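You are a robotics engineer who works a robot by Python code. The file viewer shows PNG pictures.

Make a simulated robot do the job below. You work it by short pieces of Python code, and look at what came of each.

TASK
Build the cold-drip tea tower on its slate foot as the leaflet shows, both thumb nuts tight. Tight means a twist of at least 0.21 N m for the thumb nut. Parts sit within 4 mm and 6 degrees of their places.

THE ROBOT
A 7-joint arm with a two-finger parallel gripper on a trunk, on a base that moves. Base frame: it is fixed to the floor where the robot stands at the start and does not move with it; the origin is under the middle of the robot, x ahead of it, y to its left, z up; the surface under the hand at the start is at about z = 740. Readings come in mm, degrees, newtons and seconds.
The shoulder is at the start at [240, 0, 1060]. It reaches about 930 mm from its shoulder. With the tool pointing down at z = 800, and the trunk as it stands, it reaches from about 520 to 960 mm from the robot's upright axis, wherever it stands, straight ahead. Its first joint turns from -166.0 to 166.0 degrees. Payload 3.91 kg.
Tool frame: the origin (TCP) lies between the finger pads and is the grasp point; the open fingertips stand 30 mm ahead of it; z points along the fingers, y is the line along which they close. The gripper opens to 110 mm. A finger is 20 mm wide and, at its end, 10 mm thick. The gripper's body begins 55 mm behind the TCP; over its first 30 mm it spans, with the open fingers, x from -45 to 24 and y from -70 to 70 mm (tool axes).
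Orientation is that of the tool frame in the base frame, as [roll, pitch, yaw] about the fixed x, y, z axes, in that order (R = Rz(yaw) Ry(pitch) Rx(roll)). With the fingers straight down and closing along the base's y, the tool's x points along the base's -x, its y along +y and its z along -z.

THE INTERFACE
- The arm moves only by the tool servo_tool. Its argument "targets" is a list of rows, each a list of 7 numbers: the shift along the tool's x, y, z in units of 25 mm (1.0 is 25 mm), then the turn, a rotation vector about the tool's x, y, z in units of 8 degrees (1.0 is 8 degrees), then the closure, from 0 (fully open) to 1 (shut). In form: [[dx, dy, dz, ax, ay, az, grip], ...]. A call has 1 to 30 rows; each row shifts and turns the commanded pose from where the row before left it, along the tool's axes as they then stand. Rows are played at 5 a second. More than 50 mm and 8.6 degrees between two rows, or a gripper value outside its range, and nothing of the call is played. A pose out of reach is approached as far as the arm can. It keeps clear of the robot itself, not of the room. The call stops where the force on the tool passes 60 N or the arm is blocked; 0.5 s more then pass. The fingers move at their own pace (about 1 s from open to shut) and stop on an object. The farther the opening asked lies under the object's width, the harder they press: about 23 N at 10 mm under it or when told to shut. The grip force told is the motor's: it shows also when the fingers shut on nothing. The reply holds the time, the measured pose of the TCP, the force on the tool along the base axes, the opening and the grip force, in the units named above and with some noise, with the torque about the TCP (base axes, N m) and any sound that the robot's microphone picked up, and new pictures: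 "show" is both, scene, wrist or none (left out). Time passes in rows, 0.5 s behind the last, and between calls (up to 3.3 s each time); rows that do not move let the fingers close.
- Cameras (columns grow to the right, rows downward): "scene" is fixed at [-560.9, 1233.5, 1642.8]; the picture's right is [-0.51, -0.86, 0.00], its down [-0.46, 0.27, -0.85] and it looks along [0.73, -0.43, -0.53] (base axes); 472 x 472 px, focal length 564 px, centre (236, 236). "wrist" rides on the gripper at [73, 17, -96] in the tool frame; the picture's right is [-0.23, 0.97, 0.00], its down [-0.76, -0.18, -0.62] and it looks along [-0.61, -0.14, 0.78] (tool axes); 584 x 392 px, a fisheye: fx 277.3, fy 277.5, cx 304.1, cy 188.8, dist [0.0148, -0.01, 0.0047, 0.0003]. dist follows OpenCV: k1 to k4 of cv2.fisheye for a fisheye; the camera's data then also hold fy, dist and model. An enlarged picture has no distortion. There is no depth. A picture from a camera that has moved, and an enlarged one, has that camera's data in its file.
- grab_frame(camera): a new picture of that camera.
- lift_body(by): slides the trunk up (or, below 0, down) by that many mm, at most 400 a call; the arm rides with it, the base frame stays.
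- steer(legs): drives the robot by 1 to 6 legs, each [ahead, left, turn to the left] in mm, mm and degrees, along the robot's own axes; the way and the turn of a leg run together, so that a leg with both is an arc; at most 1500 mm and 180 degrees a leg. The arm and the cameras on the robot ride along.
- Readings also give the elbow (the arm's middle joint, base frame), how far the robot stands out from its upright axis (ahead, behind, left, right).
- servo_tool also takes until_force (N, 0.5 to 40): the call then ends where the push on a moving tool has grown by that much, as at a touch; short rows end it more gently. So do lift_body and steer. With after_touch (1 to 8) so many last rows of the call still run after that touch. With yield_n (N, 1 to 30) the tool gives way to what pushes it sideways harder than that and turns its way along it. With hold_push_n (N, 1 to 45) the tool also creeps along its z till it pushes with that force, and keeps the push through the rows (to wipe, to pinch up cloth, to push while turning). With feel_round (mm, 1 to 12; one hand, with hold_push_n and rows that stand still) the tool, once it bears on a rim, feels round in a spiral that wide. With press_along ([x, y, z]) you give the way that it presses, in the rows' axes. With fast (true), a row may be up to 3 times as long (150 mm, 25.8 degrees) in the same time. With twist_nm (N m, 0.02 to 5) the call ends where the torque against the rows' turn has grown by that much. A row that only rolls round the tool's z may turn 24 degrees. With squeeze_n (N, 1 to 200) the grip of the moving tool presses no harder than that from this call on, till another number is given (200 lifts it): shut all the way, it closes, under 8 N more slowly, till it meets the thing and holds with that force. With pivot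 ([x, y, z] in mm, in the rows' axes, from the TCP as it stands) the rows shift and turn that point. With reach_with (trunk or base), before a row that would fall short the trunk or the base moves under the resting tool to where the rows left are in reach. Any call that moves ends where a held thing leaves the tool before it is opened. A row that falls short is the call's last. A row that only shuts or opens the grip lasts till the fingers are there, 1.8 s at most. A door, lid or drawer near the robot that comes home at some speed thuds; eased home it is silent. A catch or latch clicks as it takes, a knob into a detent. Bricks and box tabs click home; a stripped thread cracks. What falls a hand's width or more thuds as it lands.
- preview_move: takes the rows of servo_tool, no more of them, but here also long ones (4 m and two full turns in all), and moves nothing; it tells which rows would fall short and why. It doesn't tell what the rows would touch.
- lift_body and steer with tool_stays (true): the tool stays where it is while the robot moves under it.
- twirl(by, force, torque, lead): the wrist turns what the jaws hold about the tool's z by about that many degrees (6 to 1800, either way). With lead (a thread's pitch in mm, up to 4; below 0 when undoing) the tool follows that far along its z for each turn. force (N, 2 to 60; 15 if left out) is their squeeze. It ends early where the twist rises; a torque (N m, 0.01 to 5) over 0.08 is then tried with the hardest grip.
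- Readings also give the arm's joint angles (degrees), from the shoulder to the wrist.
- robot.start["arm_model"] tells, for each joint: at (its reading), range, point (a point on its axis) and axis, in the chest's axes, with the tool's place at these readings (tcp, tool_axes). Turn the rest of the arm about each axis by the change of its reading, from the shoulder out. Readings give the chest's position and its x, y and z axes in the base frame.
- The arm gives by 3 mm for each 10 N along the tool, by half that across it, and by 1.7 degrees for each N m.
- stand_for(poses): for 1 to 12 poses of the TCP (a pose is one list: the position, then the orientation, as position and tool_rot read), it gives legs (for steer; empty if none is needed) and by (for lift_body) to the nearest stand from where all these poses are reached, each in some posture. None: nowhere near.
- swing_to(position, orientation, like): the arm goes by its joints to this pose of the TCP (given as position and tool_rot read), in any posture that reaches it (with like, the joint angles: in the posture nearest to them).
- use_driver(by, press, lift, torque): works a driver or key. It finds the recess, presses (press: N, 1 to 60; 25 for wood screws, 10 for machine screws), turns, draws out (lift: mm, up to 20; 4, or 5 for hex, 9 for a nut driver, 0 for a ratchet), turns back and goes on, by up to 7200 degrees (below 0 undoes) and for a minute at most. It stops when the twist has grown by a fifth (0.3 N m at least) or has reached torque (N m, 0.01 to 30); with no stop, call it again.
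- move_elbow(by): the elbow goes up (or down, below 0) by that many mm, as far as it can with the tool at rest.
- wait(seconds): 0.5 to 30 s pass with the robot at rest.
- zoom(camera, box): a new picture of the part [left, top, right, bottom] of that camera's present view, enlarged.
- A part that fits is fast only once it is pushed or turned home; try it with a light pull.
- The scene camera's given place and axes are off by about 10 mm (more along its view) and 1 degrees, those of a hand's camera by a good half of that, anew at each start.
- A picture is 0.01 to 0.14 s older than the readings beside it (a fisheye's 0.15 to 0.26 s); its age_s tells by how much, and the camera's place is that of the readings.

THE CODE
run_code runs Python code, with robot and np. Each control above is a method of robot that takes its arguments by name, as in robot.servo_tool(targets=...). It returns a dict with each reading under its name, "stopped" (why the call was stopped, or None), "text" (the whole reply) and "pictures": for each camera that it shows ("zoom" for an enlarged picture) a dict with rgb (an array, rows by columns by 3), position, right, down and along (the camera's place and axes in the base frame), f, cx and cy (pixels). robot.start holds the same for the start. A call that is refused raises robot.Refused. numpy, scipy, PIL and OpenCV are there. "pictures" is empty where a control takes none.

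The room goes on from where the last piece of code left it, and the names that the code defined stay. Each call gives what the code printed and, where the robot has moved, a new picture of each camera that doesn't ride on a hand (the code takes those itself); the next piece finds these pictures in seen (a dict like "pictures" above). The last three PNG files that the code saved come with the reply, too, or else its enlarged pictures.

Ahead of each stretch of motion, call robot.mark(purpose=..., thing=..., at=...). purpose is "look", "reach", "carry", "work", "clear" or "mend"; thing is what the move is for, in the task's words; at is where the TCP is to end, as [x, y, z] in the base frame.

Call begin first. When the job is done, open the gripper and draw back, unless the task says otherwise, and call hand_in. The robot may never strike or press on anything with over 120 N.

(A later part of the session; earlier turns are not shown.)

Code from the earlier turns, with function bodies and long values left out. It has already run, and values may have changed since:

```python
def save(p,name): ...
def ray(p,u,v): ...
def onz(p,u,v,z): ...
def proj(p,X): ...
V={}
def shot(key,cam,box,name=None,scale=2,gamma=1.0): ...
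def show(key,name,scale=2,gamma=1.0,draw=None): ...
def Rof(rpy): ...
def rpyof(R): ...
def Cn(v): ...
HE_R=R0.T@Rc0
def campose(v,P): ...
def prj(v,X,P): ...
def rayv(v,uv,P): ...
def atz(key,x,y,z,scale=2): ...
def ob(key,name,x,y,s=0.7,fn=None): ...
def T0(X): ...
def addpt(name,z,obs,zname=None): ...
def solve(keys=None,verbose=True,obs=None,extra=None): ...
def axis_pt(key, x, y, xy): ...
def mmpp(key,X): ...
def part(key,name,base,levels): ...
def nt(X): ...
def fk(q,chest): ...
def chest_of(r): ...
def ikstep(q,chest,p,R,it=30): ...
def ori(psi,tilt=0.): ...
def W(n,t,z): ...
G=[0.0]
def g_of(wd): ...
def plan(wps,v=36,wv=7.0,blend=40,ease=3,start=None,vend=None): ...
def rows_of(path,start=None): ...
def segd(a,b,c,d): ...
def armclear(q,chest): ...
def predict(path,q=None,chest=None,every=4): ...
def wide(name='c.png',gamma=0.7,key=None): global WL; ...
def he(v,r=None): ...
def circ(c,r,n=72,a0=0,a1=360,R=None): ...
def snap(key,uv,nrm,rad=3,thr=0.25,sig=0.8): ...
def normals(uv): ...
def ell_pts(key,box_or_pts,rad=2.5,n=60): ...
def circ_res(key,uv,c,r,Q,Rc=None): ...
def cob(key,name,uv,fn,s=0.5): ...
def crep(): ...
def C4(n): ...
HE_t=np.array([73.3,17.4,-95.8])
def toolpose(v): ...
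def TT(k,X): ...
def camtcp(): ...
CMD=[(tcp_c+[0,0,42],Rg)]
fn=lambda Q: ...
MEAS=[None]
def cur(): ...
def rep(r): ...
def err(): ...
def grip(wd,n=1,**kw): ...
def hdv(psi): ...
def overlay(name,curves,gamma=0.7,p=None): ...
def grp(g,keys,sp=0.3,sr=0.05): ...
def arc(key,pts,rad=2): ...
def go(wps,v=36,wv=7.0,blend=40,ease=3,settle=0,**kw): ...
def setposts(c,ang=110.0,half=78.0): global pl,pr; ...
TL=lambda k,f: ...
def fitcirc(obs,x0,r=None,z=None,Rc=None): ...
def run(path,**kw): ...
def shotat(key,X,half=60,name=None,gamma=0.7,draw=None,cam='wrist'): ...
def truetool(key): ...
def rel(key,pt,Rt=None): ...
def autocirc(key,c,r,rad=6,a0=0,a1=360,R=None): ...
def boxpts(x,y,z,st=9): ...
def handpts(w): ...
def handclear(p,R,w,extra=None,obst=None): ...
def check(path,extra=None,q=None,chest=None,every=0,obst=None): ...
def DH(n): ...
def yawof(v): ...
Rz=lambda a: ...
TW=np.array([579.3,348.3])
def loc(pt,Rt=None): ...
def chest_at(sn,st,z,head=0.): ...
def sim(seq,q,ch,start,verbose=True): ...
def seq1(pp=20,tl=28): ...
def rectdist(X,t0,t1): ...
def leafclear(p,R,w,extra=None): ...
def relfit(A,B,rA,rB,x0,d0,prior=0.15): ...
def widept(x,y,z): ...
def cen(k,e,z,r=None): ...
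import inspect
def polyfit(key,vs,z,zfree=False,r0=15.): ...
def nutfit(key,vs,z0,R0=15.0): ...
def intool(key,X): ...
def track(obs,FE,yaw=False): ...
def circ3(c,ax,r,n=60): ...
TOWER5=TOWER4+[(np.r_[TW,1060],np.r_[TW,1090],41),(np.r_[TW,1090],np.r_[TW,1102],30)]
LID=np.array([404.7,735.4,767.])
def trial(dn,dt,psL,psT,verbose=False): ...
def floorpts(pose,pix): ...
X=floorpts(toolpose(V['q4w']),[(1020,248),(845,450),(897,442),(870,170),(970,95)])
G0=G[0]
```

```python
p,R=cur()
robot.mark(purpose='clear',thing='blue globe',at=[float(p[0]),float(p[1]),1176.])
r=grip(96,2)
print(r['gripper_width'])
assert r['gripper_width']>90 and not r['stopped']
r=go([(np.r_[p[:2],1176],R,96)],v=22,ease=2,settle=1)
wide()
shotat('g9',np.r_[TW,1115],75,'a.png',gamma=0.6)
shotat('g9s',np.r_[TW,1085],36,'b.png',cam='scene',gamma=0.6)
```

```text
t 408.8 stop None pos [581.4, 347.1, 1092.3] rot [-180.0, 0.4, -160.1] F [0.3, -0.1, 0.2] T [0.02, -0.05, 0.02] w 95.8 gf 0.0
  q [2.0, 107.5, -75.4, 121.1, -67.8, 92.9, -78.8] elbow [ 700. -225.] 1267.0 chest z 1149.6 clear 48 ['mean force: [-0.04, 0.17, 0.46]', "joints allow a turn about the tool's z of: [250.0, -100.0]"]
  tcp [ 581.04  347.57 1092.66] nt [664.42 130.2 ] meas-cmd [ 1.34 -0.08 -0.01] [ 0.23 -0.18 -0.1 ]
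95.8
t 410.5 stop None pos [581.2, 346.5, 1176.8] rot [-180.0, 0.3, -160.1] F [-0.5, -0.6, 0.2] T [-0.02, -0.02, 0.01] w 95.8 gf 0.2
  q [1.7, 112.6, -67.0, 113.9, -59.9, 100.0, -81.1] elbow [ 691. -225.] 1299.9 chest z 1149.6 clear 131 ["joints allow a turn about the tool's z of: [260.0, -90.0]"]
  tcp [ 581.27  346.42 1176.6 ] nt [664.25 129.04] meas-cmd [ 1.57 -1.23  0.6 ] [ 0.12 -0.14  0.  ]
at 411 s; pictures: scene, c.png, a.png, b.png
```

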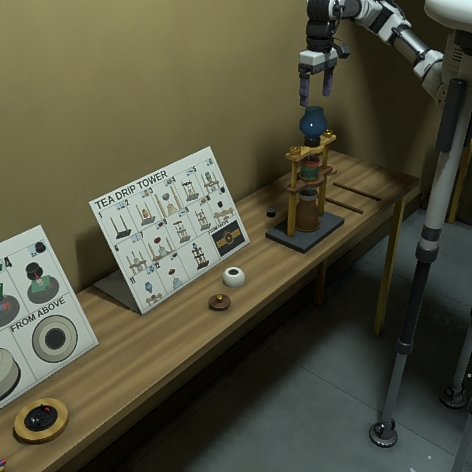

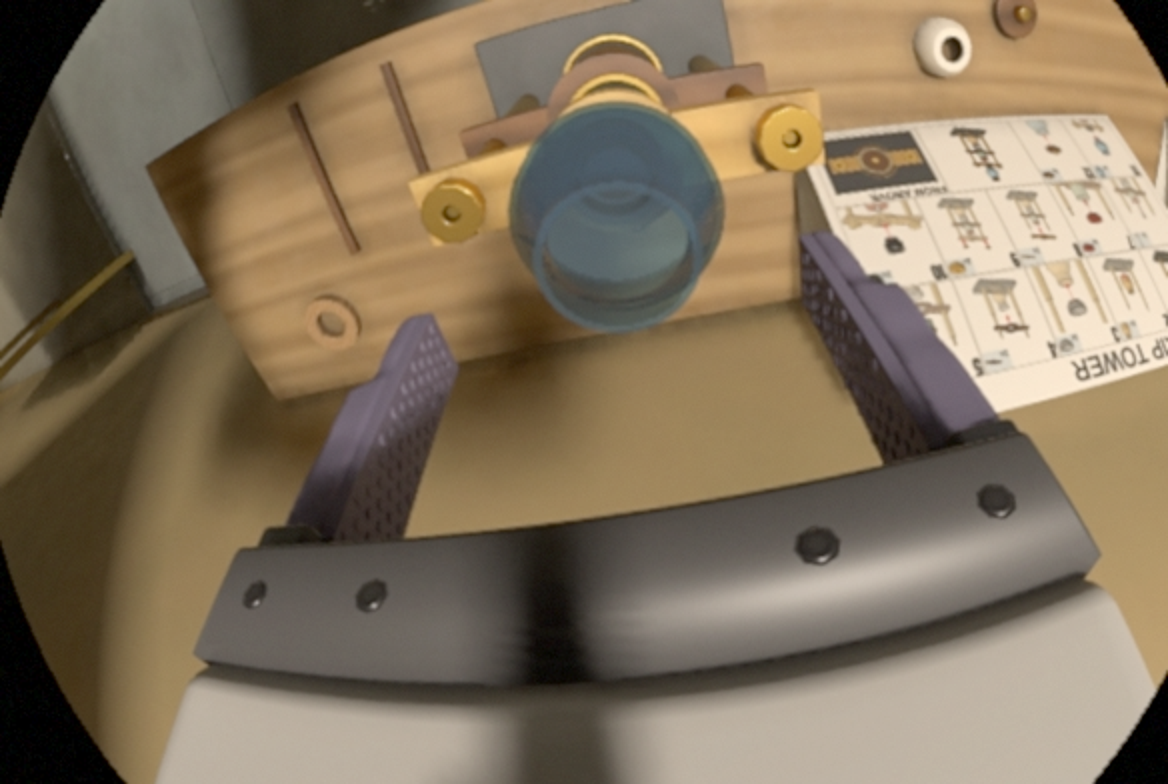

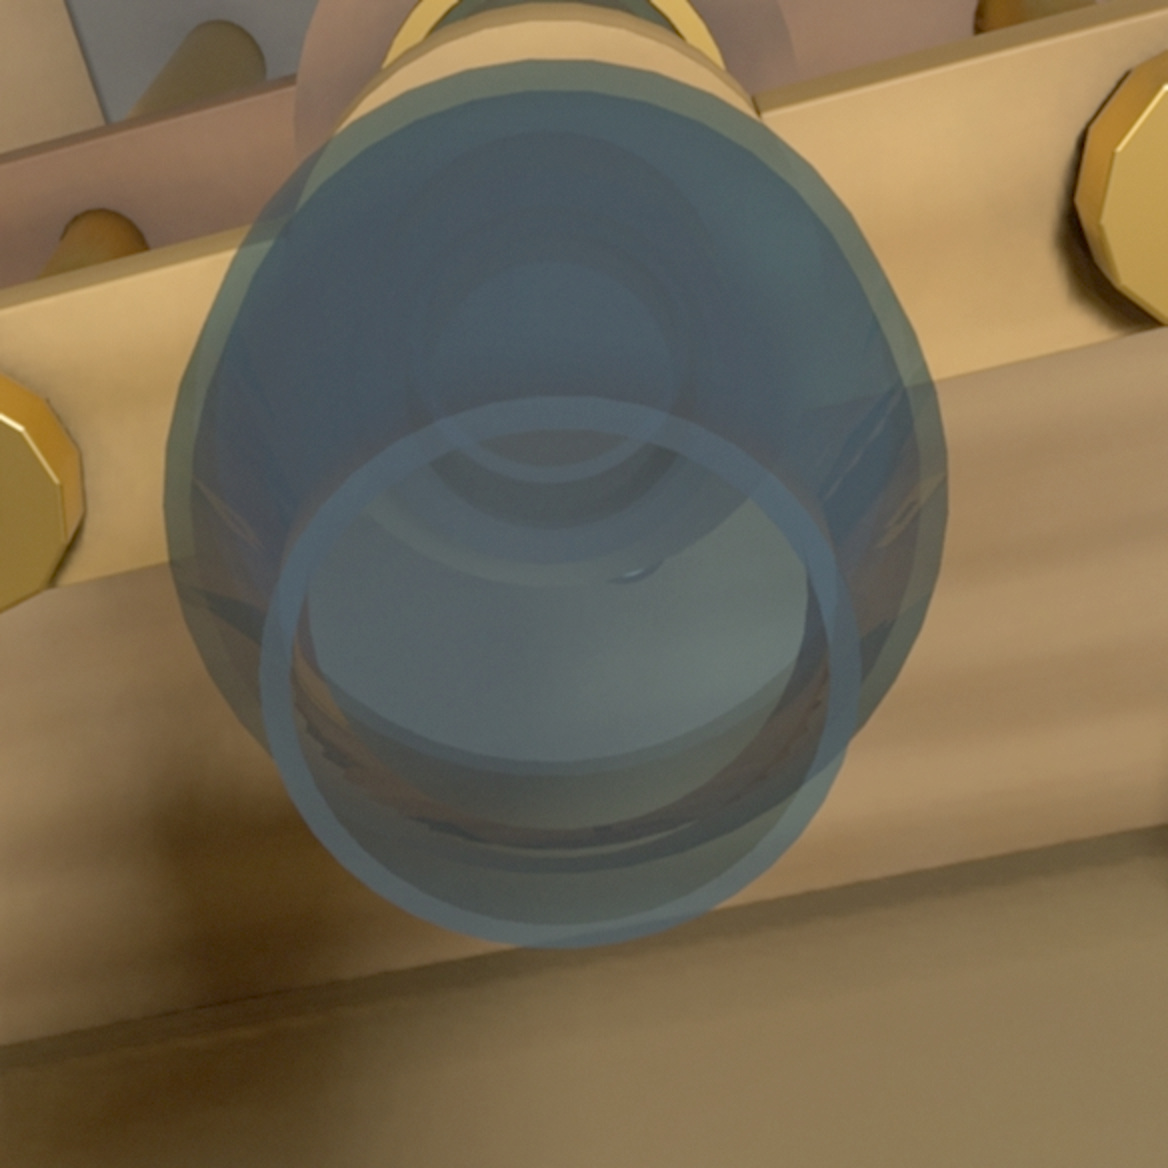

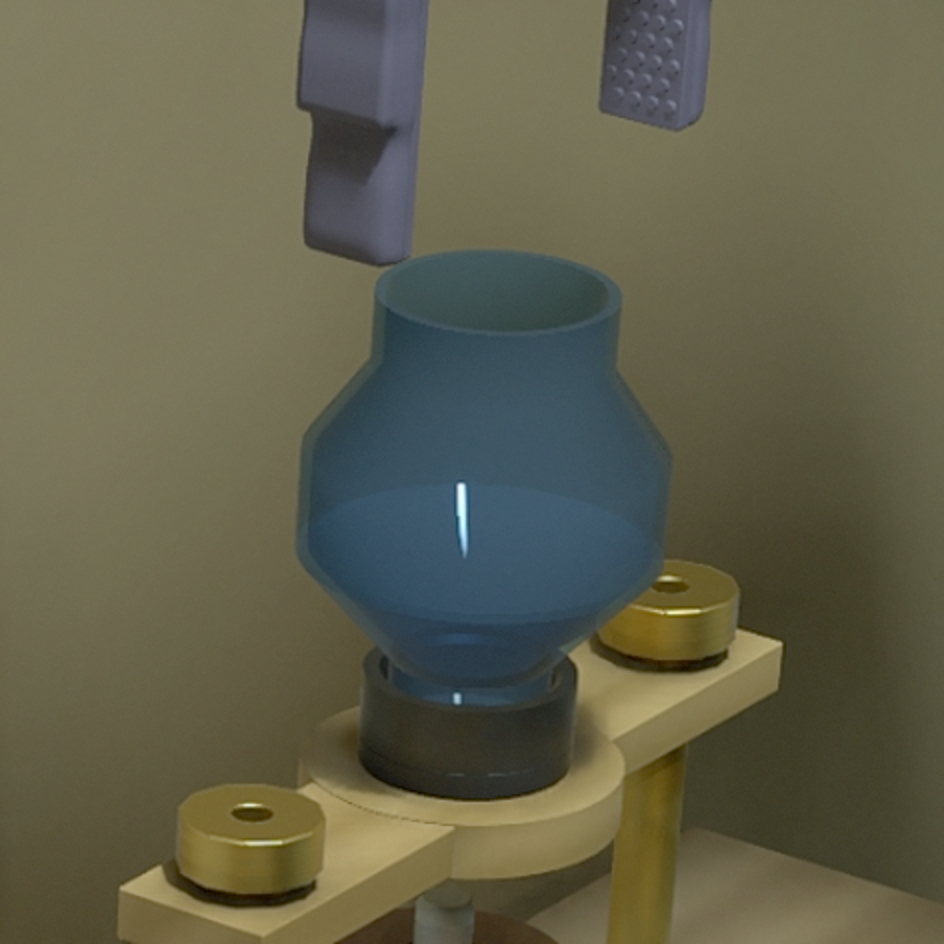

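```python
uo=ell_pts('g9',[(560,396),(720,440),(820,530),(861,670),(820,810),(700,915),(560,948),(400,905),(290,795),(260,670),(300,530),(410,435)])
ui=ell_pts('g9',[(560,428),(700,466),(790,550),(830,670),(795,795),(690,893),(560,924),(415,885),(318,785),(291,670),(325,550),(425,463)])
GT=fitcirc([('g9',uo)],[580,347,1121,25.1],r=25.1);fitcirc([('g9',ui)],GT,z=GT[2])
print('scene',axis_pt('g9s',375,290,TW),axis_pt('g9s',623,297,TW),axis_pt('g9s',363,672,TW),axis_pt('g9s',578,680,TW))
robot.mark(purpose='reach',thing='brown lid',at=[405.,735.,784.])
r=rep(robot.steer(legs=[[-328,518,0]]));CMD[0]=MEAS[0]
print(r['text'])
wide()
```

```text
fit [ 581.39  347.1  1122.88   25.1 ] rms 0.28 n 59
   fit [ 581.37  347.11 1122.88   22.56] rms 0.22 n 60
scene (np.float64(1123.0439884095063), array(21.94)) (np.float64(1123.6105700799312), array(-27.76)) (np.float64(1040.5592684298674), array(19.87)) (np.float64(1040.942917454692), array(-24.53))
t 415.1 stop None pos [269.1, 867.0, 1176.1] rot [179.9, 0.4, -160.6] F [0.2, 0.3, -1.0] T [0.0, -0.03, -0.02] w 95.8 gf 0.2
  q [1.7, 112.6, -67.0, 113.9, -59.9, 100.1, -81.1] elbow [567. 373.] 1301.9 chest z 1150.2 clear 229 []
time_s: 415.1
position: [269.1, 867.0, 1176.1]
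tool_rot: [179.9, 0.4, -160.6]
ft_force: [0.2, 0.3, -1.0]
wrist_torque: [0.0, -0.03, -0.02]
gripper_width: 95.8
grasp_force: 0.2
joint angles: [1.7, 112.6, -67.0, 113.9, -59.9, 100.1, -81.1]
elbow: [407.0, 542.9, 1301.9]
trunk travel left (down, up): [-665.0, 18.0]
robot x, y, heading: [-162.5, 535.7, -1.2]
stands out: [644.0, 340.0, 406.0, 340.0]
chest position: [-21.2, 530.0, 1150.2]
chest axes: [[0.9997, -0.0235, -0.0004], [0.0235, 0.9997, 0.0006], [0.0003, -0.0006, 1.0]]
at 415 s; pictures: scene, c.png
```

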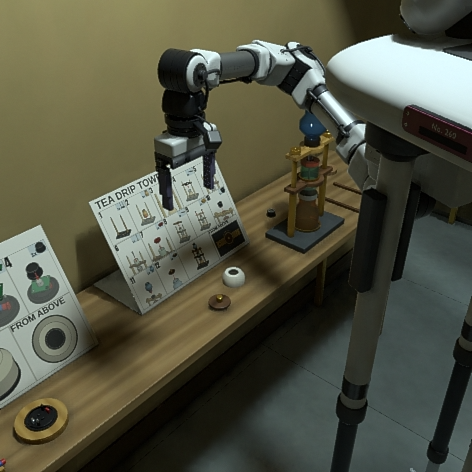

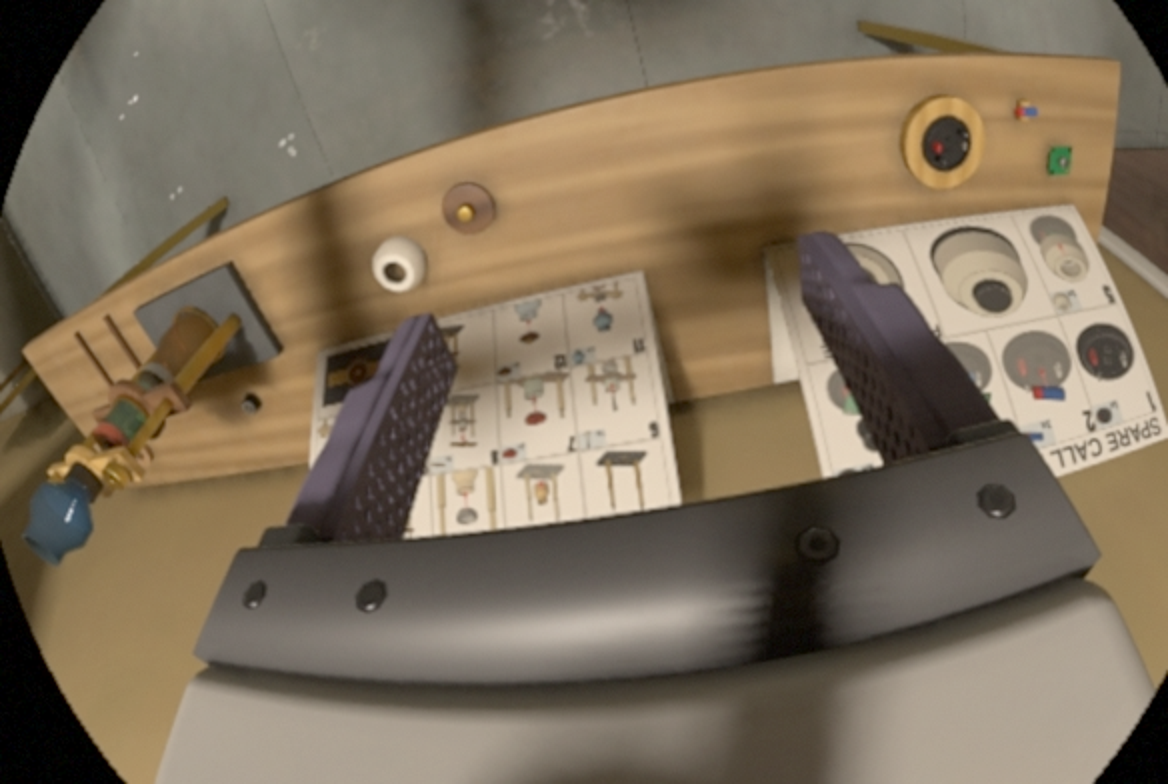

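```python
Xk=widept(466,213,767);print(Xk,nt(Xk));Xd=widept(396,270,775);print(Xd,nt(Xd))
shotat('l1',Xk-[0,0,8],24,'a.png',gamma=0.6)
shotat('l1s',LID-[0,0,12],17,'b.png',cam='scene',gamma=0.6)
shot('lf','scene',[135,215,250,315]);show('lf','c.png',gamma=0.7)
OBST=TOWER5+[(np.r_[Xd[:2],745],np.r_[Xd[:2],750],34)]
G[0]=g_of(95.8)
L0=np.r_[Xk[:2],0]
path=plan([(W(610,590,960),ori(-15),50),(L0+[0,0,870],ori(-15),38),(L0+[0,0,822],ori(-15),36)],v=36,blend=40)
q=check(path,every=3);print([int(leafclear(p_,R_,50)) for p_,R_,g_ in path])
```

```text
[402.7  738.05 767.  ] [628.9  558.01]
[466.72 662.05 775.  ] [663.39 464.82]
rows 15 hand clear [419 403 376 344 313 281 249 217 185 152 120  89  67  57  54]
0 nt [547. 721.] 1172 q [  2. 112. -67. 115. -60. 100. -80.] elbow [567. 368.] 1299 clear 224 err 0.000
3 nt [566. 681.] 1107 q [ 10. 108. -73. 122. -66.  94. -74.] elbow [560. 321.] 1270 clear 175 err 0.000
6 nt [591. 629.] 1023 q [ 19. 102. -83. 128. -76.  88. -67.] elbow [543. 270.] 1231 clear 125 err 0.000
9 nt [615. 582.] 936 q [ 25.  97. -95. 128. -88.  82. -64.] elbow [525. 235.] 1189 clear 93 err 0.000
12 nt [629. 558.] 845 q [  27.   90. -107.  124.  -99.   76.  -68.] elbow [520. 226.] 1143 clear 73 err 0.000
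14 nt [629. 558.] 822 q [  26.   89. -110.  123. -102.   74.  -68.] elbow [522. 228.] 1130 clear 70 err 0.000
min clear 70
[342, 336, 327, 311, 288, 264, 241, 218, 195, 173, 151, 131, 115, 106, 103]
at 415 s; pictures: a.png, b.png, c.png
```

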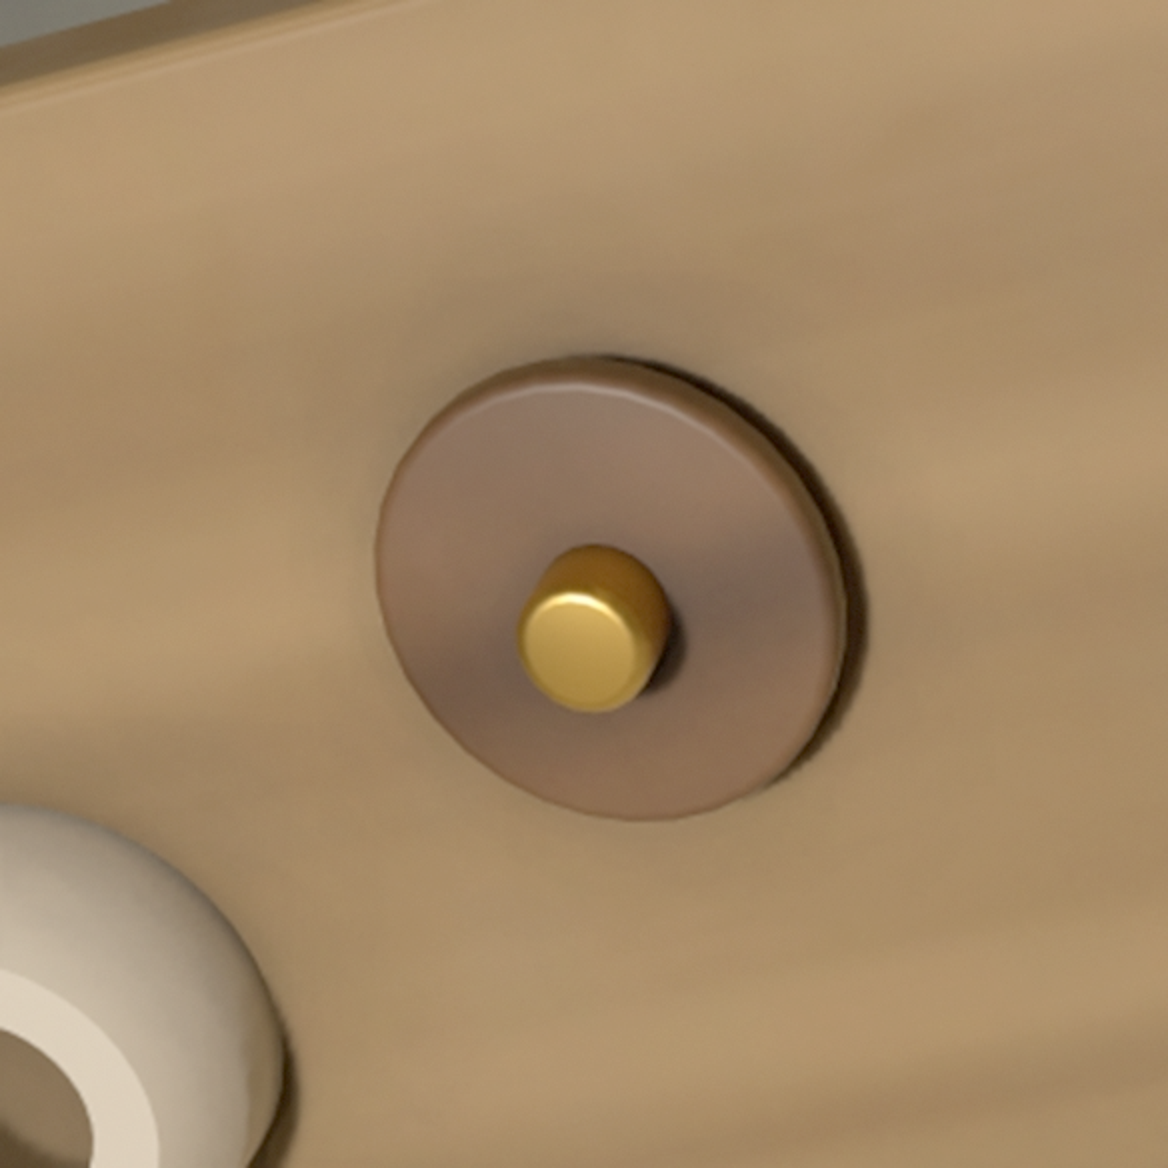

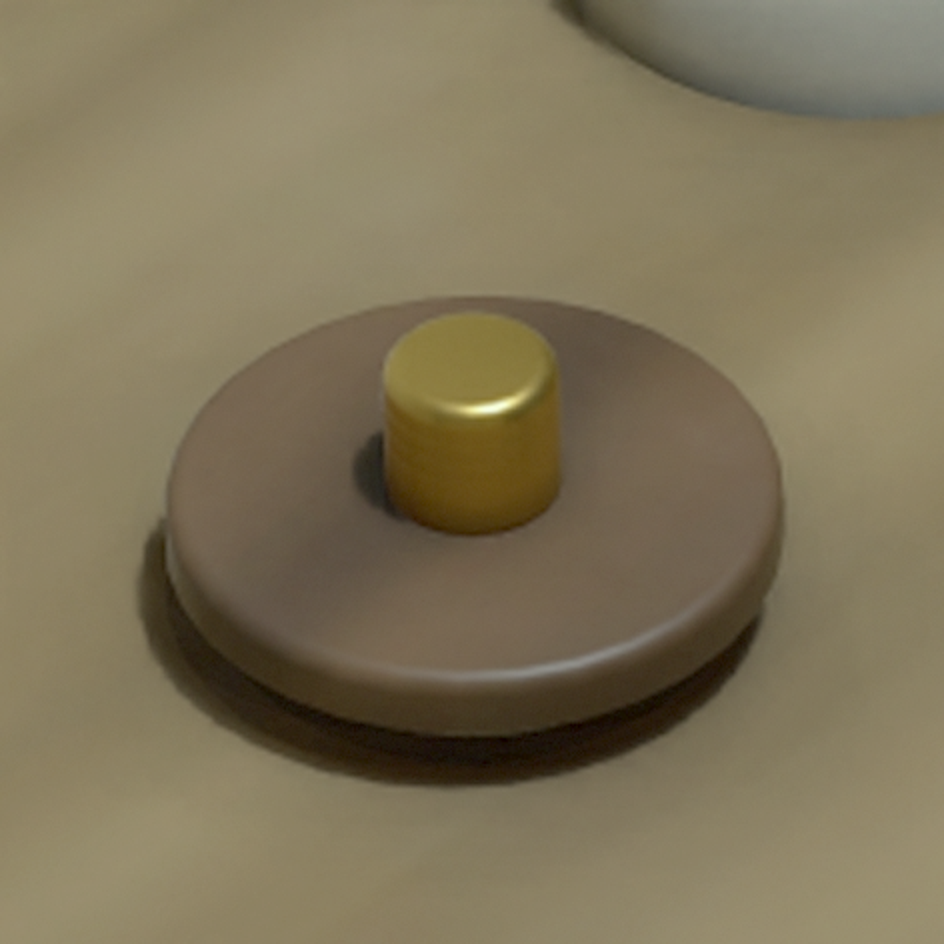

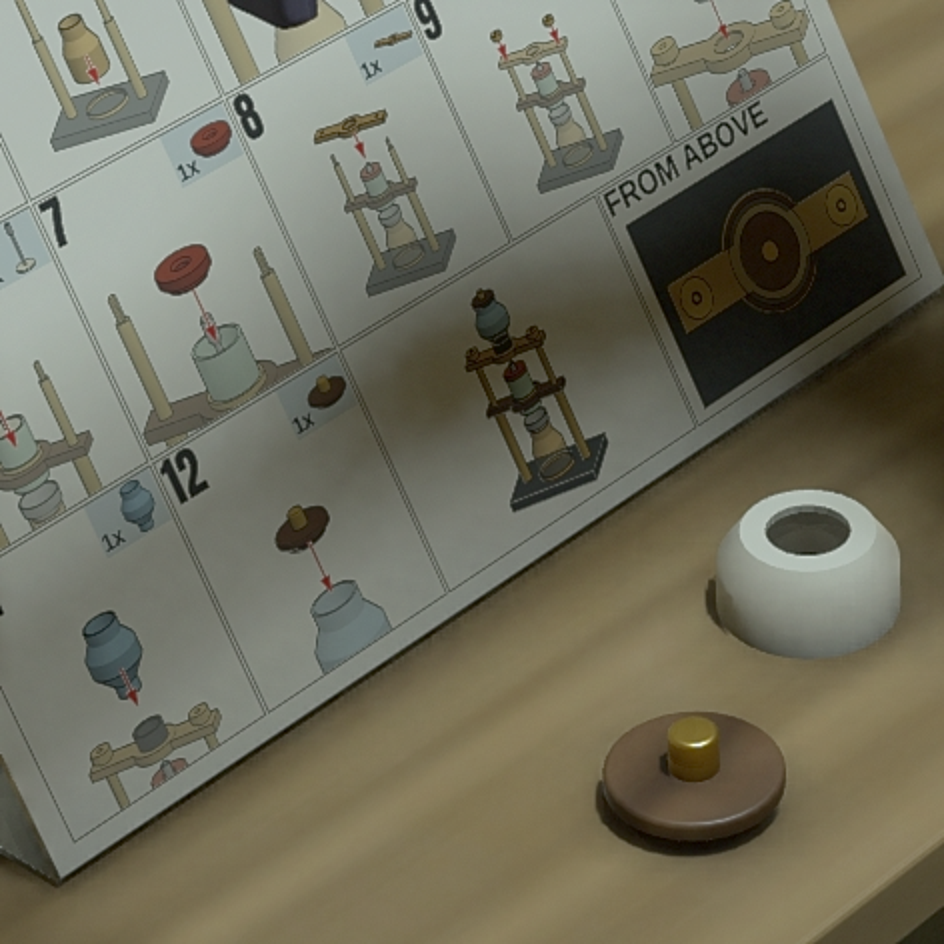

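```python
r=run(path+[path[-1]]*2)
wide()
shotat('l2',np.r_[Xk[:2],758],66,'a.png',gamma=0.6)
shotat('l2s',LID+[0,0,8],26,'b.png',cam='scene',gamma=0.6)
```

```text
t 418.9 stop None pos [402.9, 738.6, 821.1] rot [179.7, 0.1, 165.1] F [-0.8, 0.2, 0.5] T [-0.02, -0.03, 0.02] w 36.2 gf 0.0
  q [26.0, 89.2, -109.7, 123.1, -101.8, 73.9, -67.5] elbow [519. 229.] 1131.9 chest z 1148.8 clear 71 ['mean force: [0.03, 0.1, -0.16]', "joints allow a turn about the tool's z of: [250.0, -100.0]"]
  tcp [401.86 740.13 822.58] nt [628.81 560.25] meas-cmd [-0.84  2.07  0.58] [ 0.34 -0.08  0.2 ]
at 419 s; pictures: scene, c.png, a.png, b.png
```

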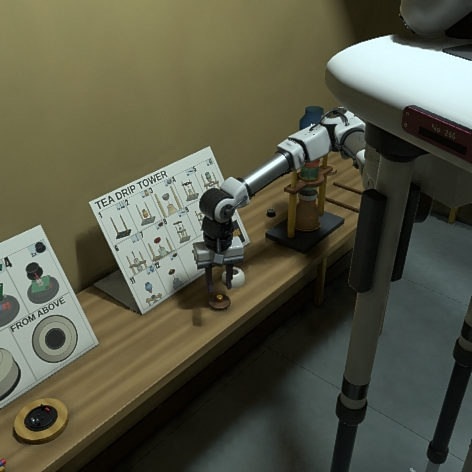

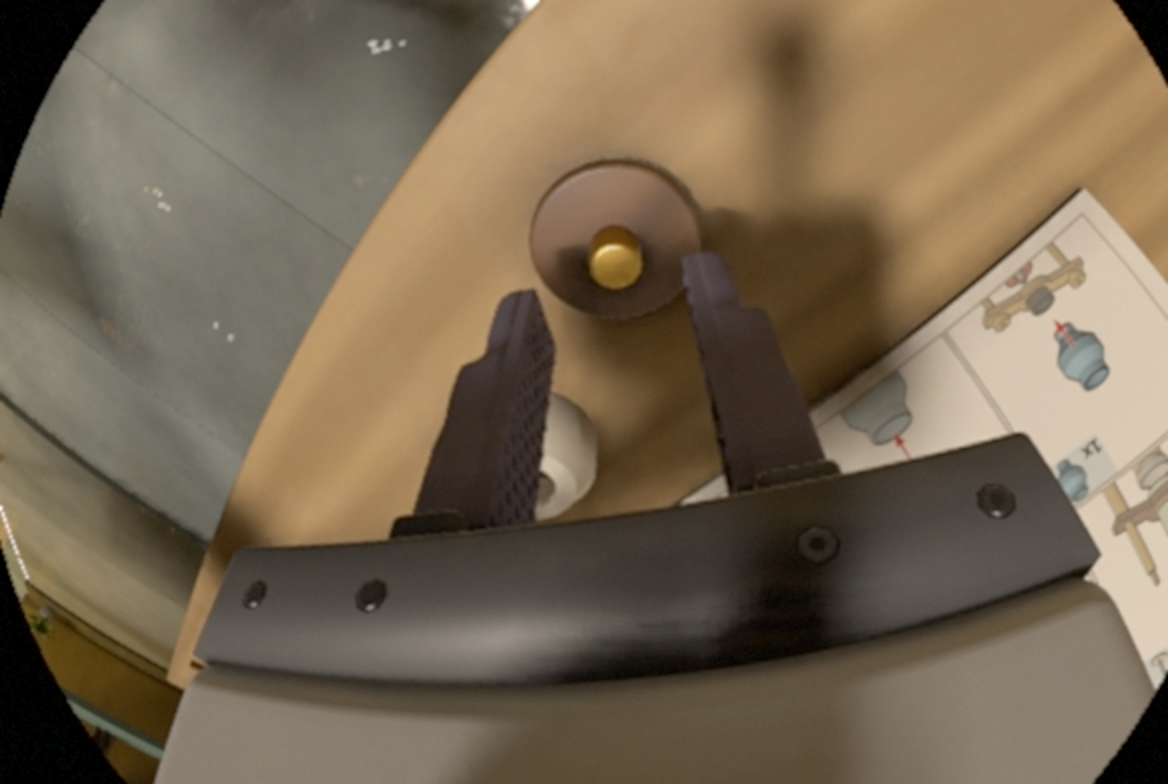

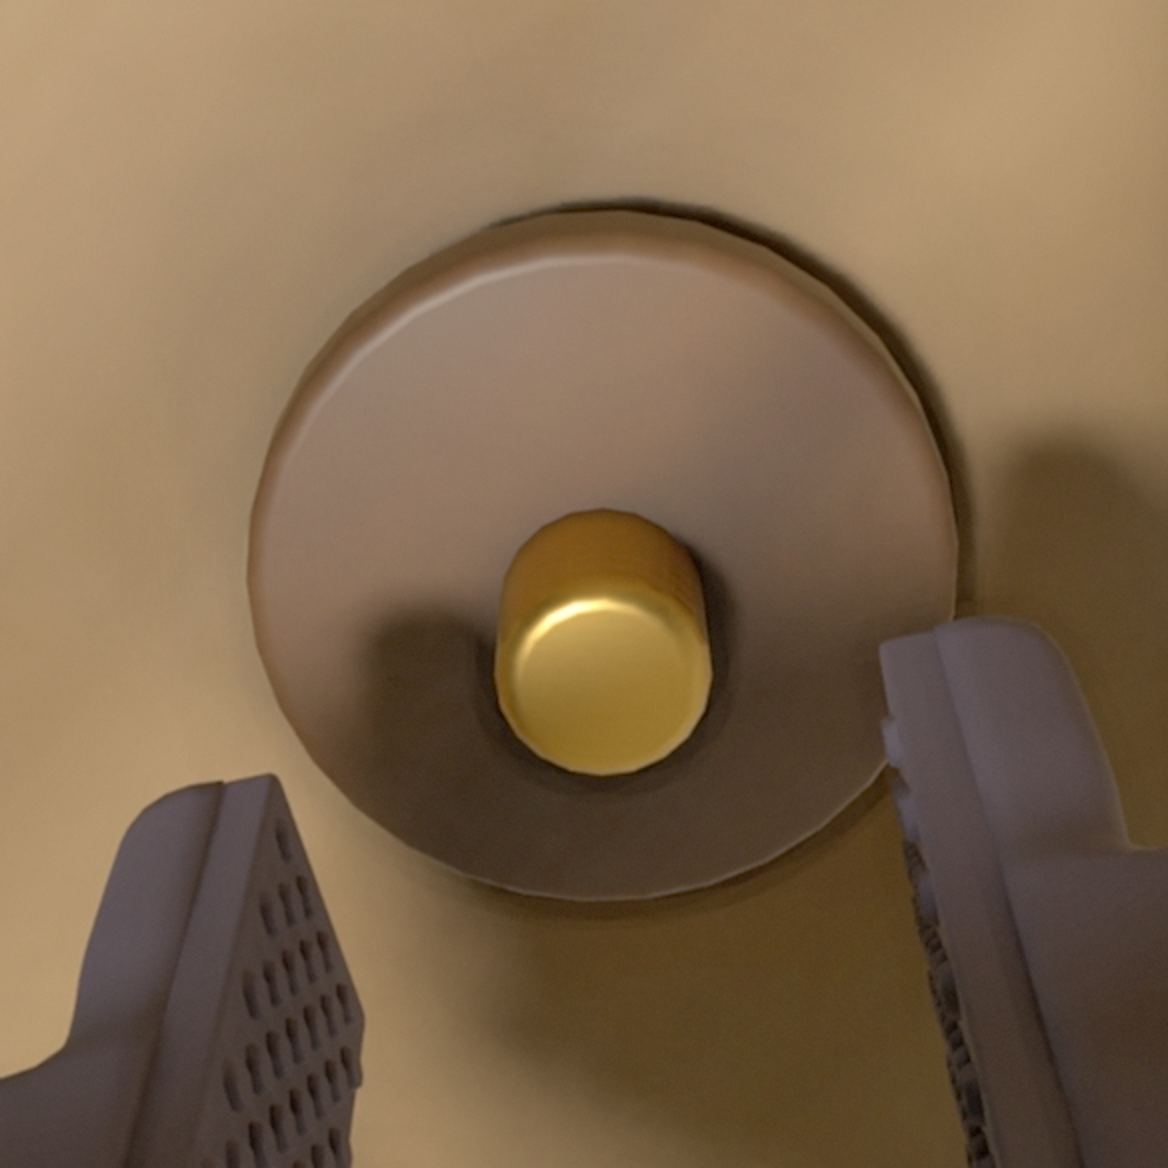

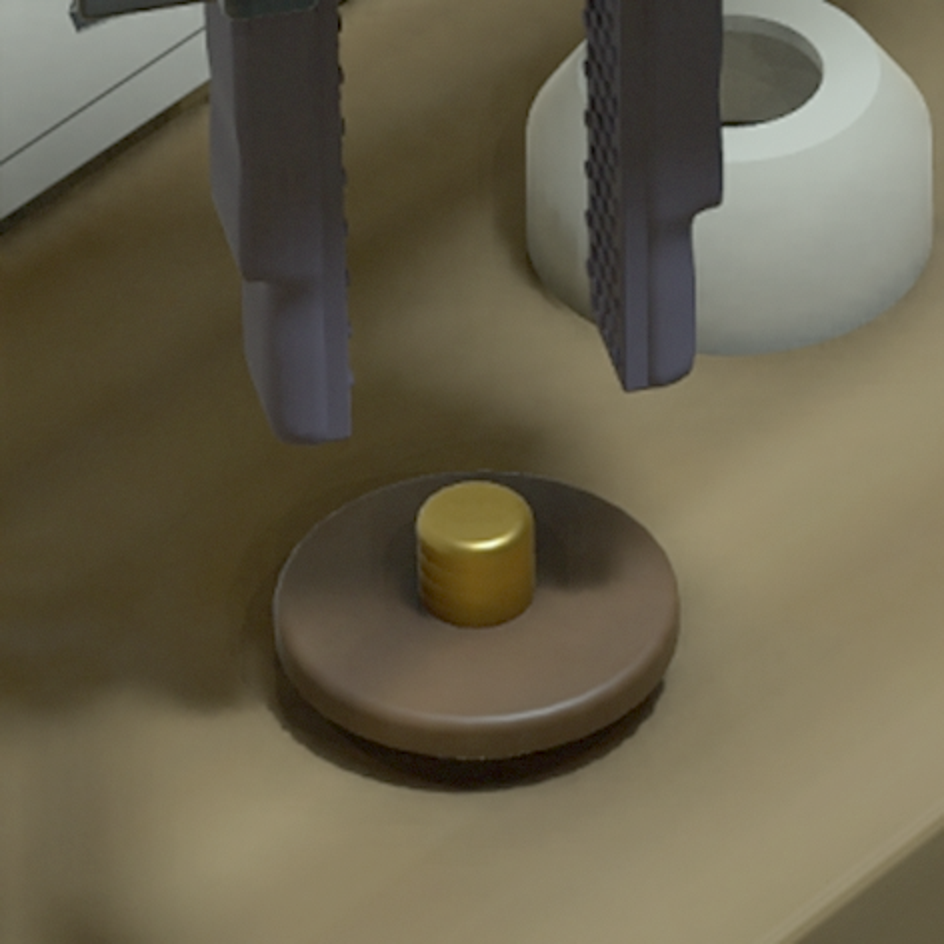

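```python
print('scene disc',axis_pt('l1s',166,515,LID[:2]),axis_pt('l1s',784,510,LID[:2]),'knob',axis_pt('l1s',385,420,LID[:2]),axis_pt('l1s',561,420,LID[:2]),'knob top',axis_pt('l1s',472,364,LID[:2]),'base',axis_pt('l1s',474,479,LID[:2]))
uf=arc('l2',[(248,585),(275,695),(350,805),(480,883),(610,900),(750,870),(875,782)])
un=arc('l2',[(280,420),(350,315),(470,235),(610,210),(750,240),(870,330),(935,440)])
uk=arc('l2',[(505,580),(520,548),(560,519),(603,509),(650,521),(685,552),(698,577)])
ut=arc('l2',[(495,680),(510,725),(550,762),(603,775),(660,760),(698,722),(712,675)])
for zt_ in(751,752,753,754,755,756):
    print(zt_);fitcirc([('l2',uf)],[402,739,0,27.7],z=zt_-0.9);fitcirc([('l2',uk)],[402,739,0,8],z=zt_,r=7.9)
fitcirc([('l2',un)],[402,739,0,27.7],z=747.5);fitcirc([('l2',ut)],[402,739,0,8],z=766.5)
```

```text
scene disc (np.float64(752.0020221532221), array(27.5)) (np.float64(749.9755266972028), array(-27.96)) knob (np.float64(761.4293556545566), array(7.57)) (np.float64(760.699629376414), array(-8.16)) knob top (np.float64(767.3931253694526), array(-0.37)) base (np.float64(754.2706674040703), array(-0.21))
751
   fit [404.92 738.81 750.1   28.08] rms 0.43 n 27
   fit [404.76 738.7  751.     7.9 ] rms 0.25 n 29
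752
   fit [404.5  739.01 751.1   27.91] rms 0.43 n 27
   fit [404.4  738.88 752.     7.9 ] rms 0.22 n 29
753
   fit [404.09 739.22 752.1   27.74] rms 0.43 n 27
   fit [404.04 739.06 753.     7.9 ] rms 0.24 n 29
754
   fit [403.67 739.42 753.1   27.57] rms 0.43 n 27
   fit [403.67 739.24 754.     7.9 ] rms 0.28 n 29
755
   fit [403.26 739.62 754.1   27.4 ] rms 0.43 n 27
   fit [403.31 739.43 755.     7.9 ] rms 0.35 n 29
756
   fit [402.84 739.83 755.1   27.23] rms 0.43 n 27
   fit [402.95 739.61 756.     7.9 ] rms 0.43 n 29
   fit [403.82 739.3  747.5   27.78] rms 0.68 n 29
   fit [403.62 739.27 766.5    7.88] rms 0.21 n 30
at 419 s; pictures: none, as the robot has not moved
```

```python
LID=np.array([403.9,739.2,753.2])
pt,Rt=loc(LID+[0,0,32.0],ori(-15));print(pt,cur()[0])
r=go([(pt+[0,0,18],Rt,33)],v=12,ease=1.5)
r=go([(pt,Rt,30)],v=6,ease=1,settle=2,until_force=3)
wide()
shotat('l3',np.r_[LID[:2],757],78,'a.png',gamma=0.6)
shotat('l3s',LID+[0,0,8],20,'b.png',cam='scene',gamma=0.6)
```

```text
[404.74 737.13 784.62] [402.7  738.05 822.  ]
t 420.4 stop None pos [406.3, 739.4, 801.8] rot [-179.7, -0.1, 165.1] F [0.6, -0.3, 0.4] T [0.01, 0.0, -0.01] w 33.2 gf 0.1
  q [25.3, 87.9, -111.9, 121.2, -103.4, 72.8, -68.1] elbow [524. 235.] 1122.3 chest z 1148.8 clear 69 ["joints allow a turn about the tool's z of: [260.0, -100.0]"]
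  tcp [406.32 739.02 802.65] nt [632.63 557.7 ] meas-cmd [1.57 1.9  0.03] [0.16 0.15 0.21]
t 421.8 stop None pos [407.2, 738.2, 785.3] rot [-179.7, -0.1, 165.1] F [-0.5, 0.4, 0.7] T [0.03, -0.04, 0.03] w 30.6 gf 0.2
  q [25.0, 86.6, -113.9, 120.0, -105.3, 71.6, -68.1] elbow [527. 234.] 1111.4 chest z 1148.8 clear 68 ['mean force: [0.13, 0.06, 0.21]', "joints allow a turn about the tool's z of: [260.0, -110.0]"]
  tcp [406.65 737.13 784.47] nt [632.3 555.8] meas-cmd [ 1.9  -0.   -0.15] [0.14 0.14 0.23]
at 422 s; pictures: scene, c.png, a.png, b.png
```

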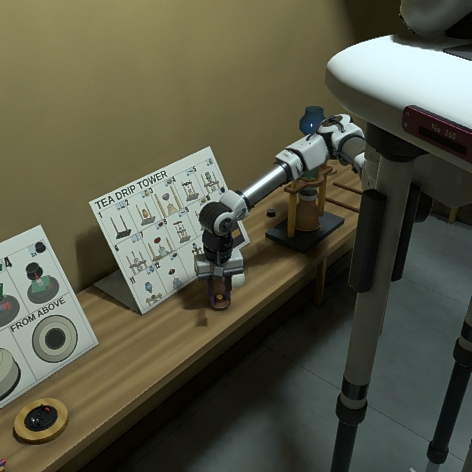

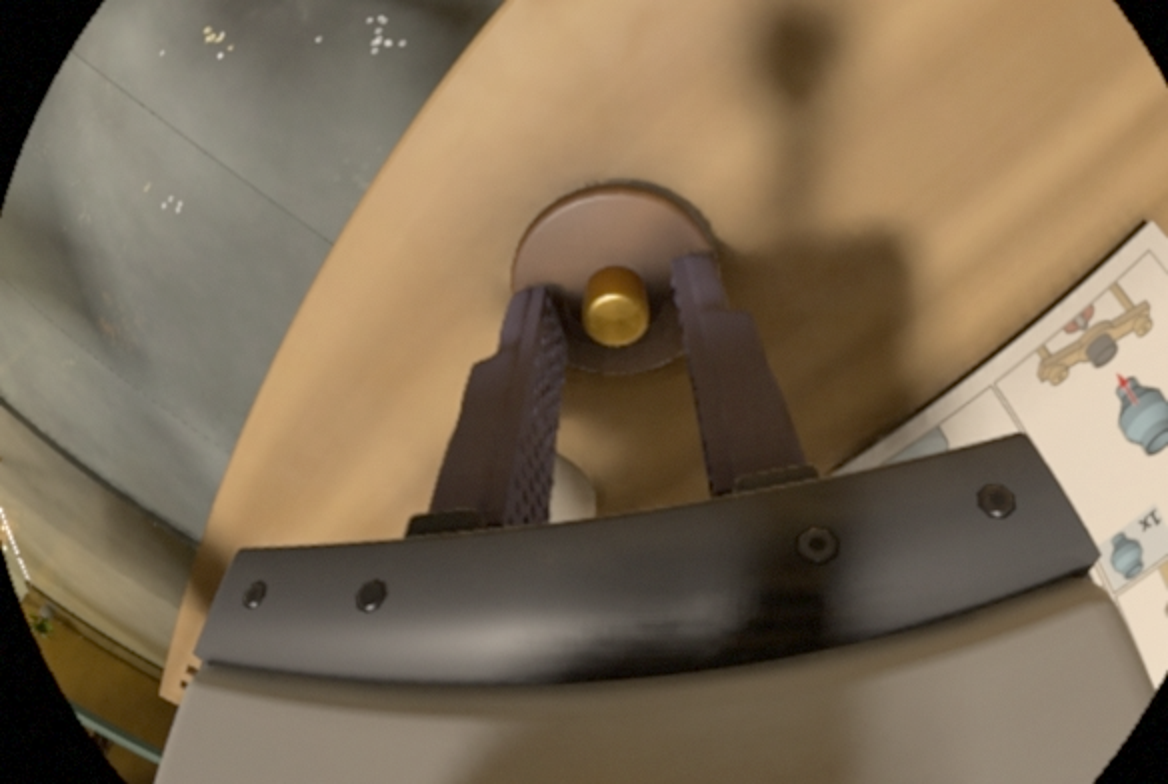

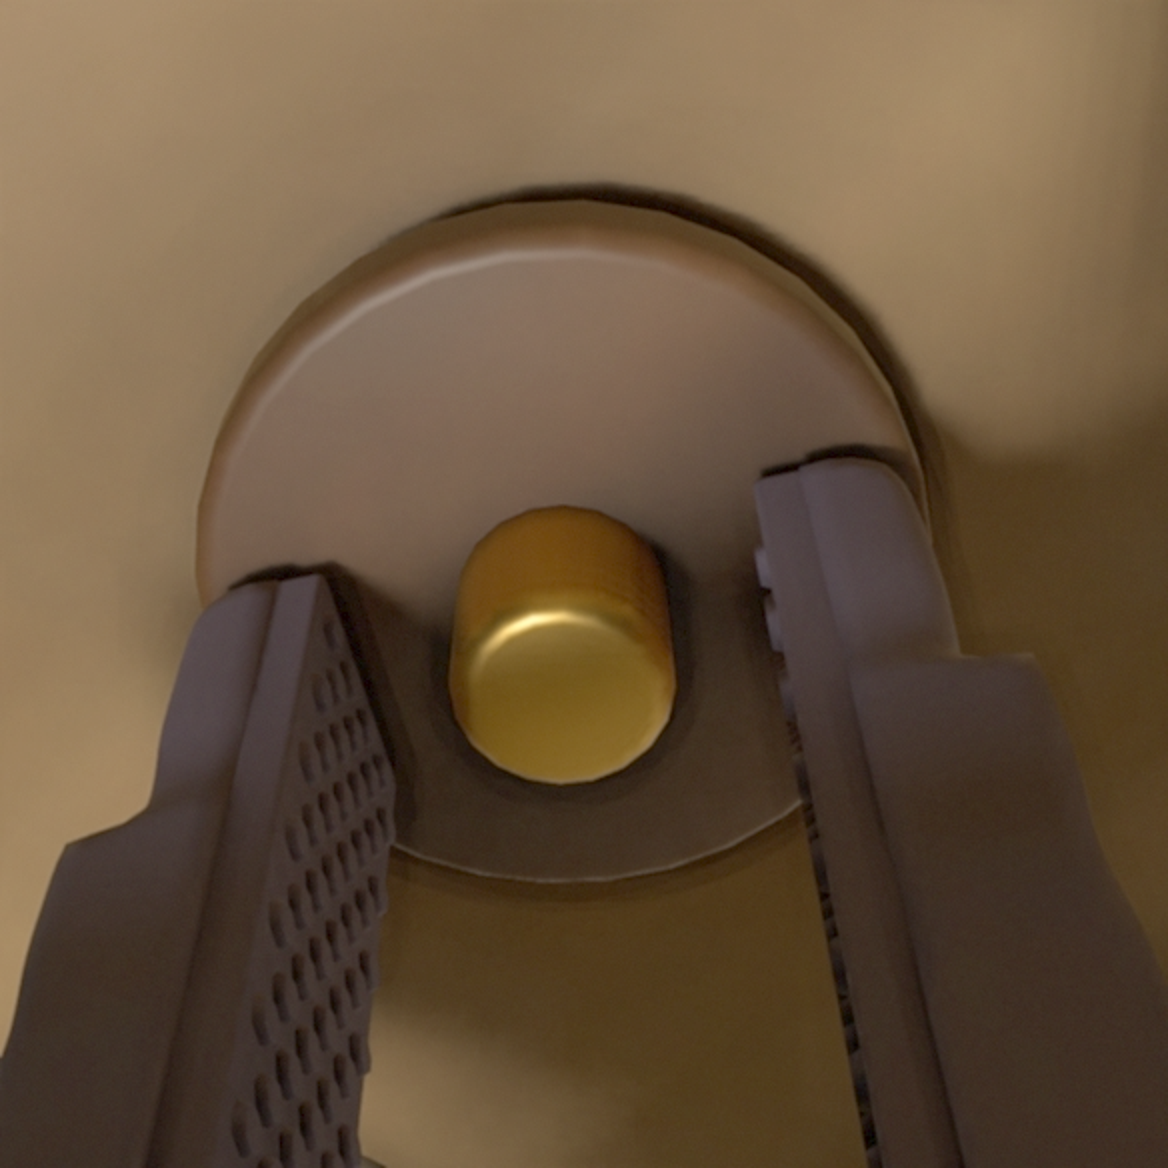

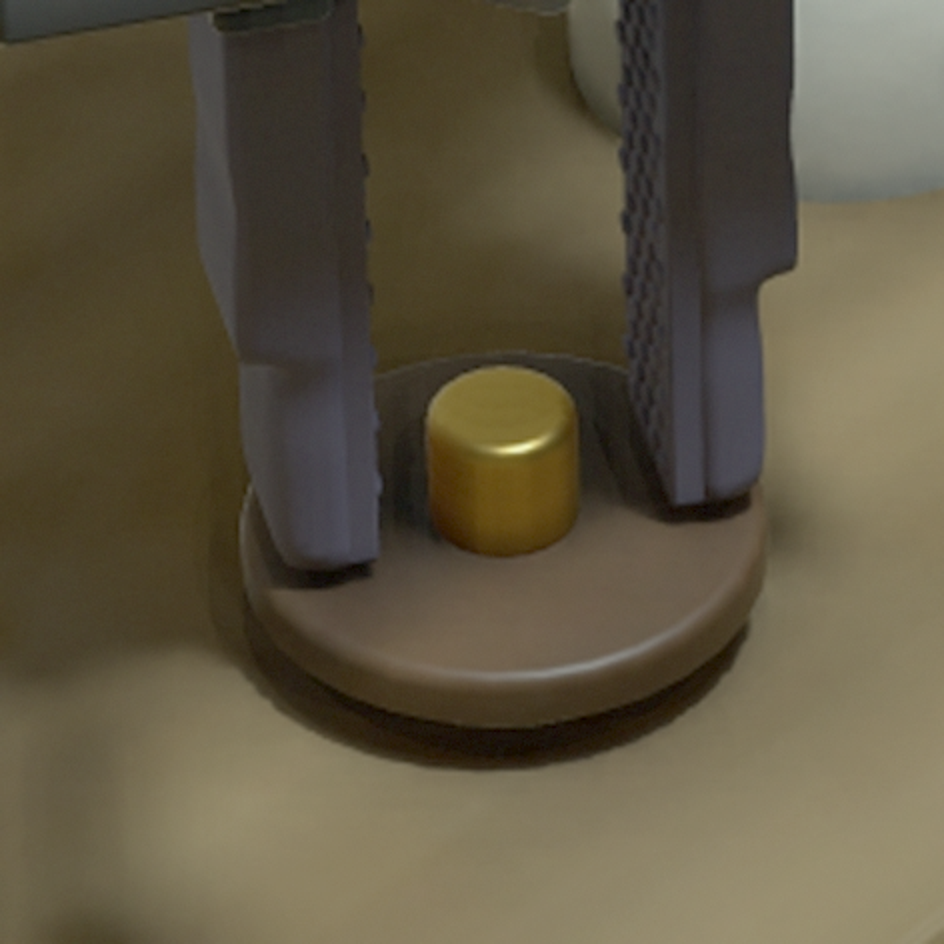

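```python
p1,R=cur()
r=run([(p1,R,g_of(21)),(p1,R,g_of(12)),(p1,R,g_of(4)),(p1,R,g_of(4)),(p1,R,g_of(4))])
wide()
shotat('l4',np.r_[LID[:2],757],78,'a.png',gamma=0.6)
lidx=np.r_[circ(np.array([1.5,0,45.]),22,16),circ(np.array([1.5,0,38.]),28,16)]
T=np.array([581.,347.])
wps=[(p1+[0,0,70],R),(W(645,300,1172),ori(-15)),(W(660,170,1192),ori(-15)),(np.r_[T,1192],ori(-15)),(np.r_[T,1186],ori(-15))]
path=plan(wps,v=34,blend=35)
q=check(path,extra=lidx,every=2)
```

```text
t 423.4 stop None pos [406.9, 738.5, 785.5] rot [-179.7, 0.3, 164.8] F [0.4, 0.7, 0.1] T [0.02, 0.0, 0.01] w 14.4 gf 22.6
  q [24.8, 86.7, -113.9, 120.2, -105.7, 71.8, -67.4] elbow [528. 238.] 1116.0 chest z 1148.8 clear 68 ['mean force: [0.01, -0.02, 0.08]', "joints allow a turn about the tool's z of: [260.0, -110.0]"]
  tcp [405.38 737.79 785.85] nt [631.34 556.86] meas-cmd [0.64 0.67 1.23] [-0.05 -0.34 -0.04]
rows 23 hand clear [ 37  39  49  61  73  90 113 137 160 147 140 126 111 103 104 102  81  55  33  18  15  18  14]
0 nt [631. 556.] 790 q [  25.   87. -113.  121. -105.   72.  -68.] elbow [525. 234.] 1117 clear 68 err 0.000
2 nt [631. 555.] 833 q [  26.   91. -108.  124. -100.   75.  -68.] elbow [521. 227.] 1141 clear 73 err 0.000
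4 nt [632. 528.] 890 q [  32.   96. -102.  126.  -92.   77.  -72.] elbow [496. 204.] 1177 clear 95 err 0.000
6 nt [634. 487.] 941 q [ 40. 100. -95. 127. -85.  80. -79.] elbow [458. 178.] 1206 clear 128 err 0.000
8 nt [637. 446.] 992 q [ 47. 103. -88. 126. -79.  84. -87.] elbow [419. 160.] 1230 clear 148 err 0.000
10 nt [639. 404.] 1043 q [ 53. 105. -82. 123. -73.  88. -95.] elbow [384. 149.] 1249 clear 164 err 0.000
12 nt [641. 363.] 1094 q [  57.  107.  -76.  118.  -68.   93. -102.] elbow [356. 144.] 1265 clear 179 err 0.000
14 nt [644. 322.] 1145 q [  60.  109.  -72.  111.  -65.   99. -110.] elbow [337. 144.] 1279 clear 181 err 0.000
16 nt [649. 269.] 1176 q [  62.  110.  -70.  104.  -65.  103. -119.] elbow [324. 143.] 1284 clear 172 err 0.000
18 nt [656. 205.] 1187 q [  63.  109.  -71.   95.  -68.  106. -129.] elbow [318. 140.] 1279 clear 154 err 0.000
20 nt [662. 146.] 1191 q [  63.  109.  -73.   85.  -72.  108. -138.] elbow [322. 139.] 1276 clear 147 err 0.000
22 nt [664. 130.] 1186 q [  63.  108.  -74.   83.  -73.  108. -141.] elbow [323. 138.] 1272 clear 141 err 0.000
min clear 68
at 423 s; pictures: scene, c.png, a.png
```

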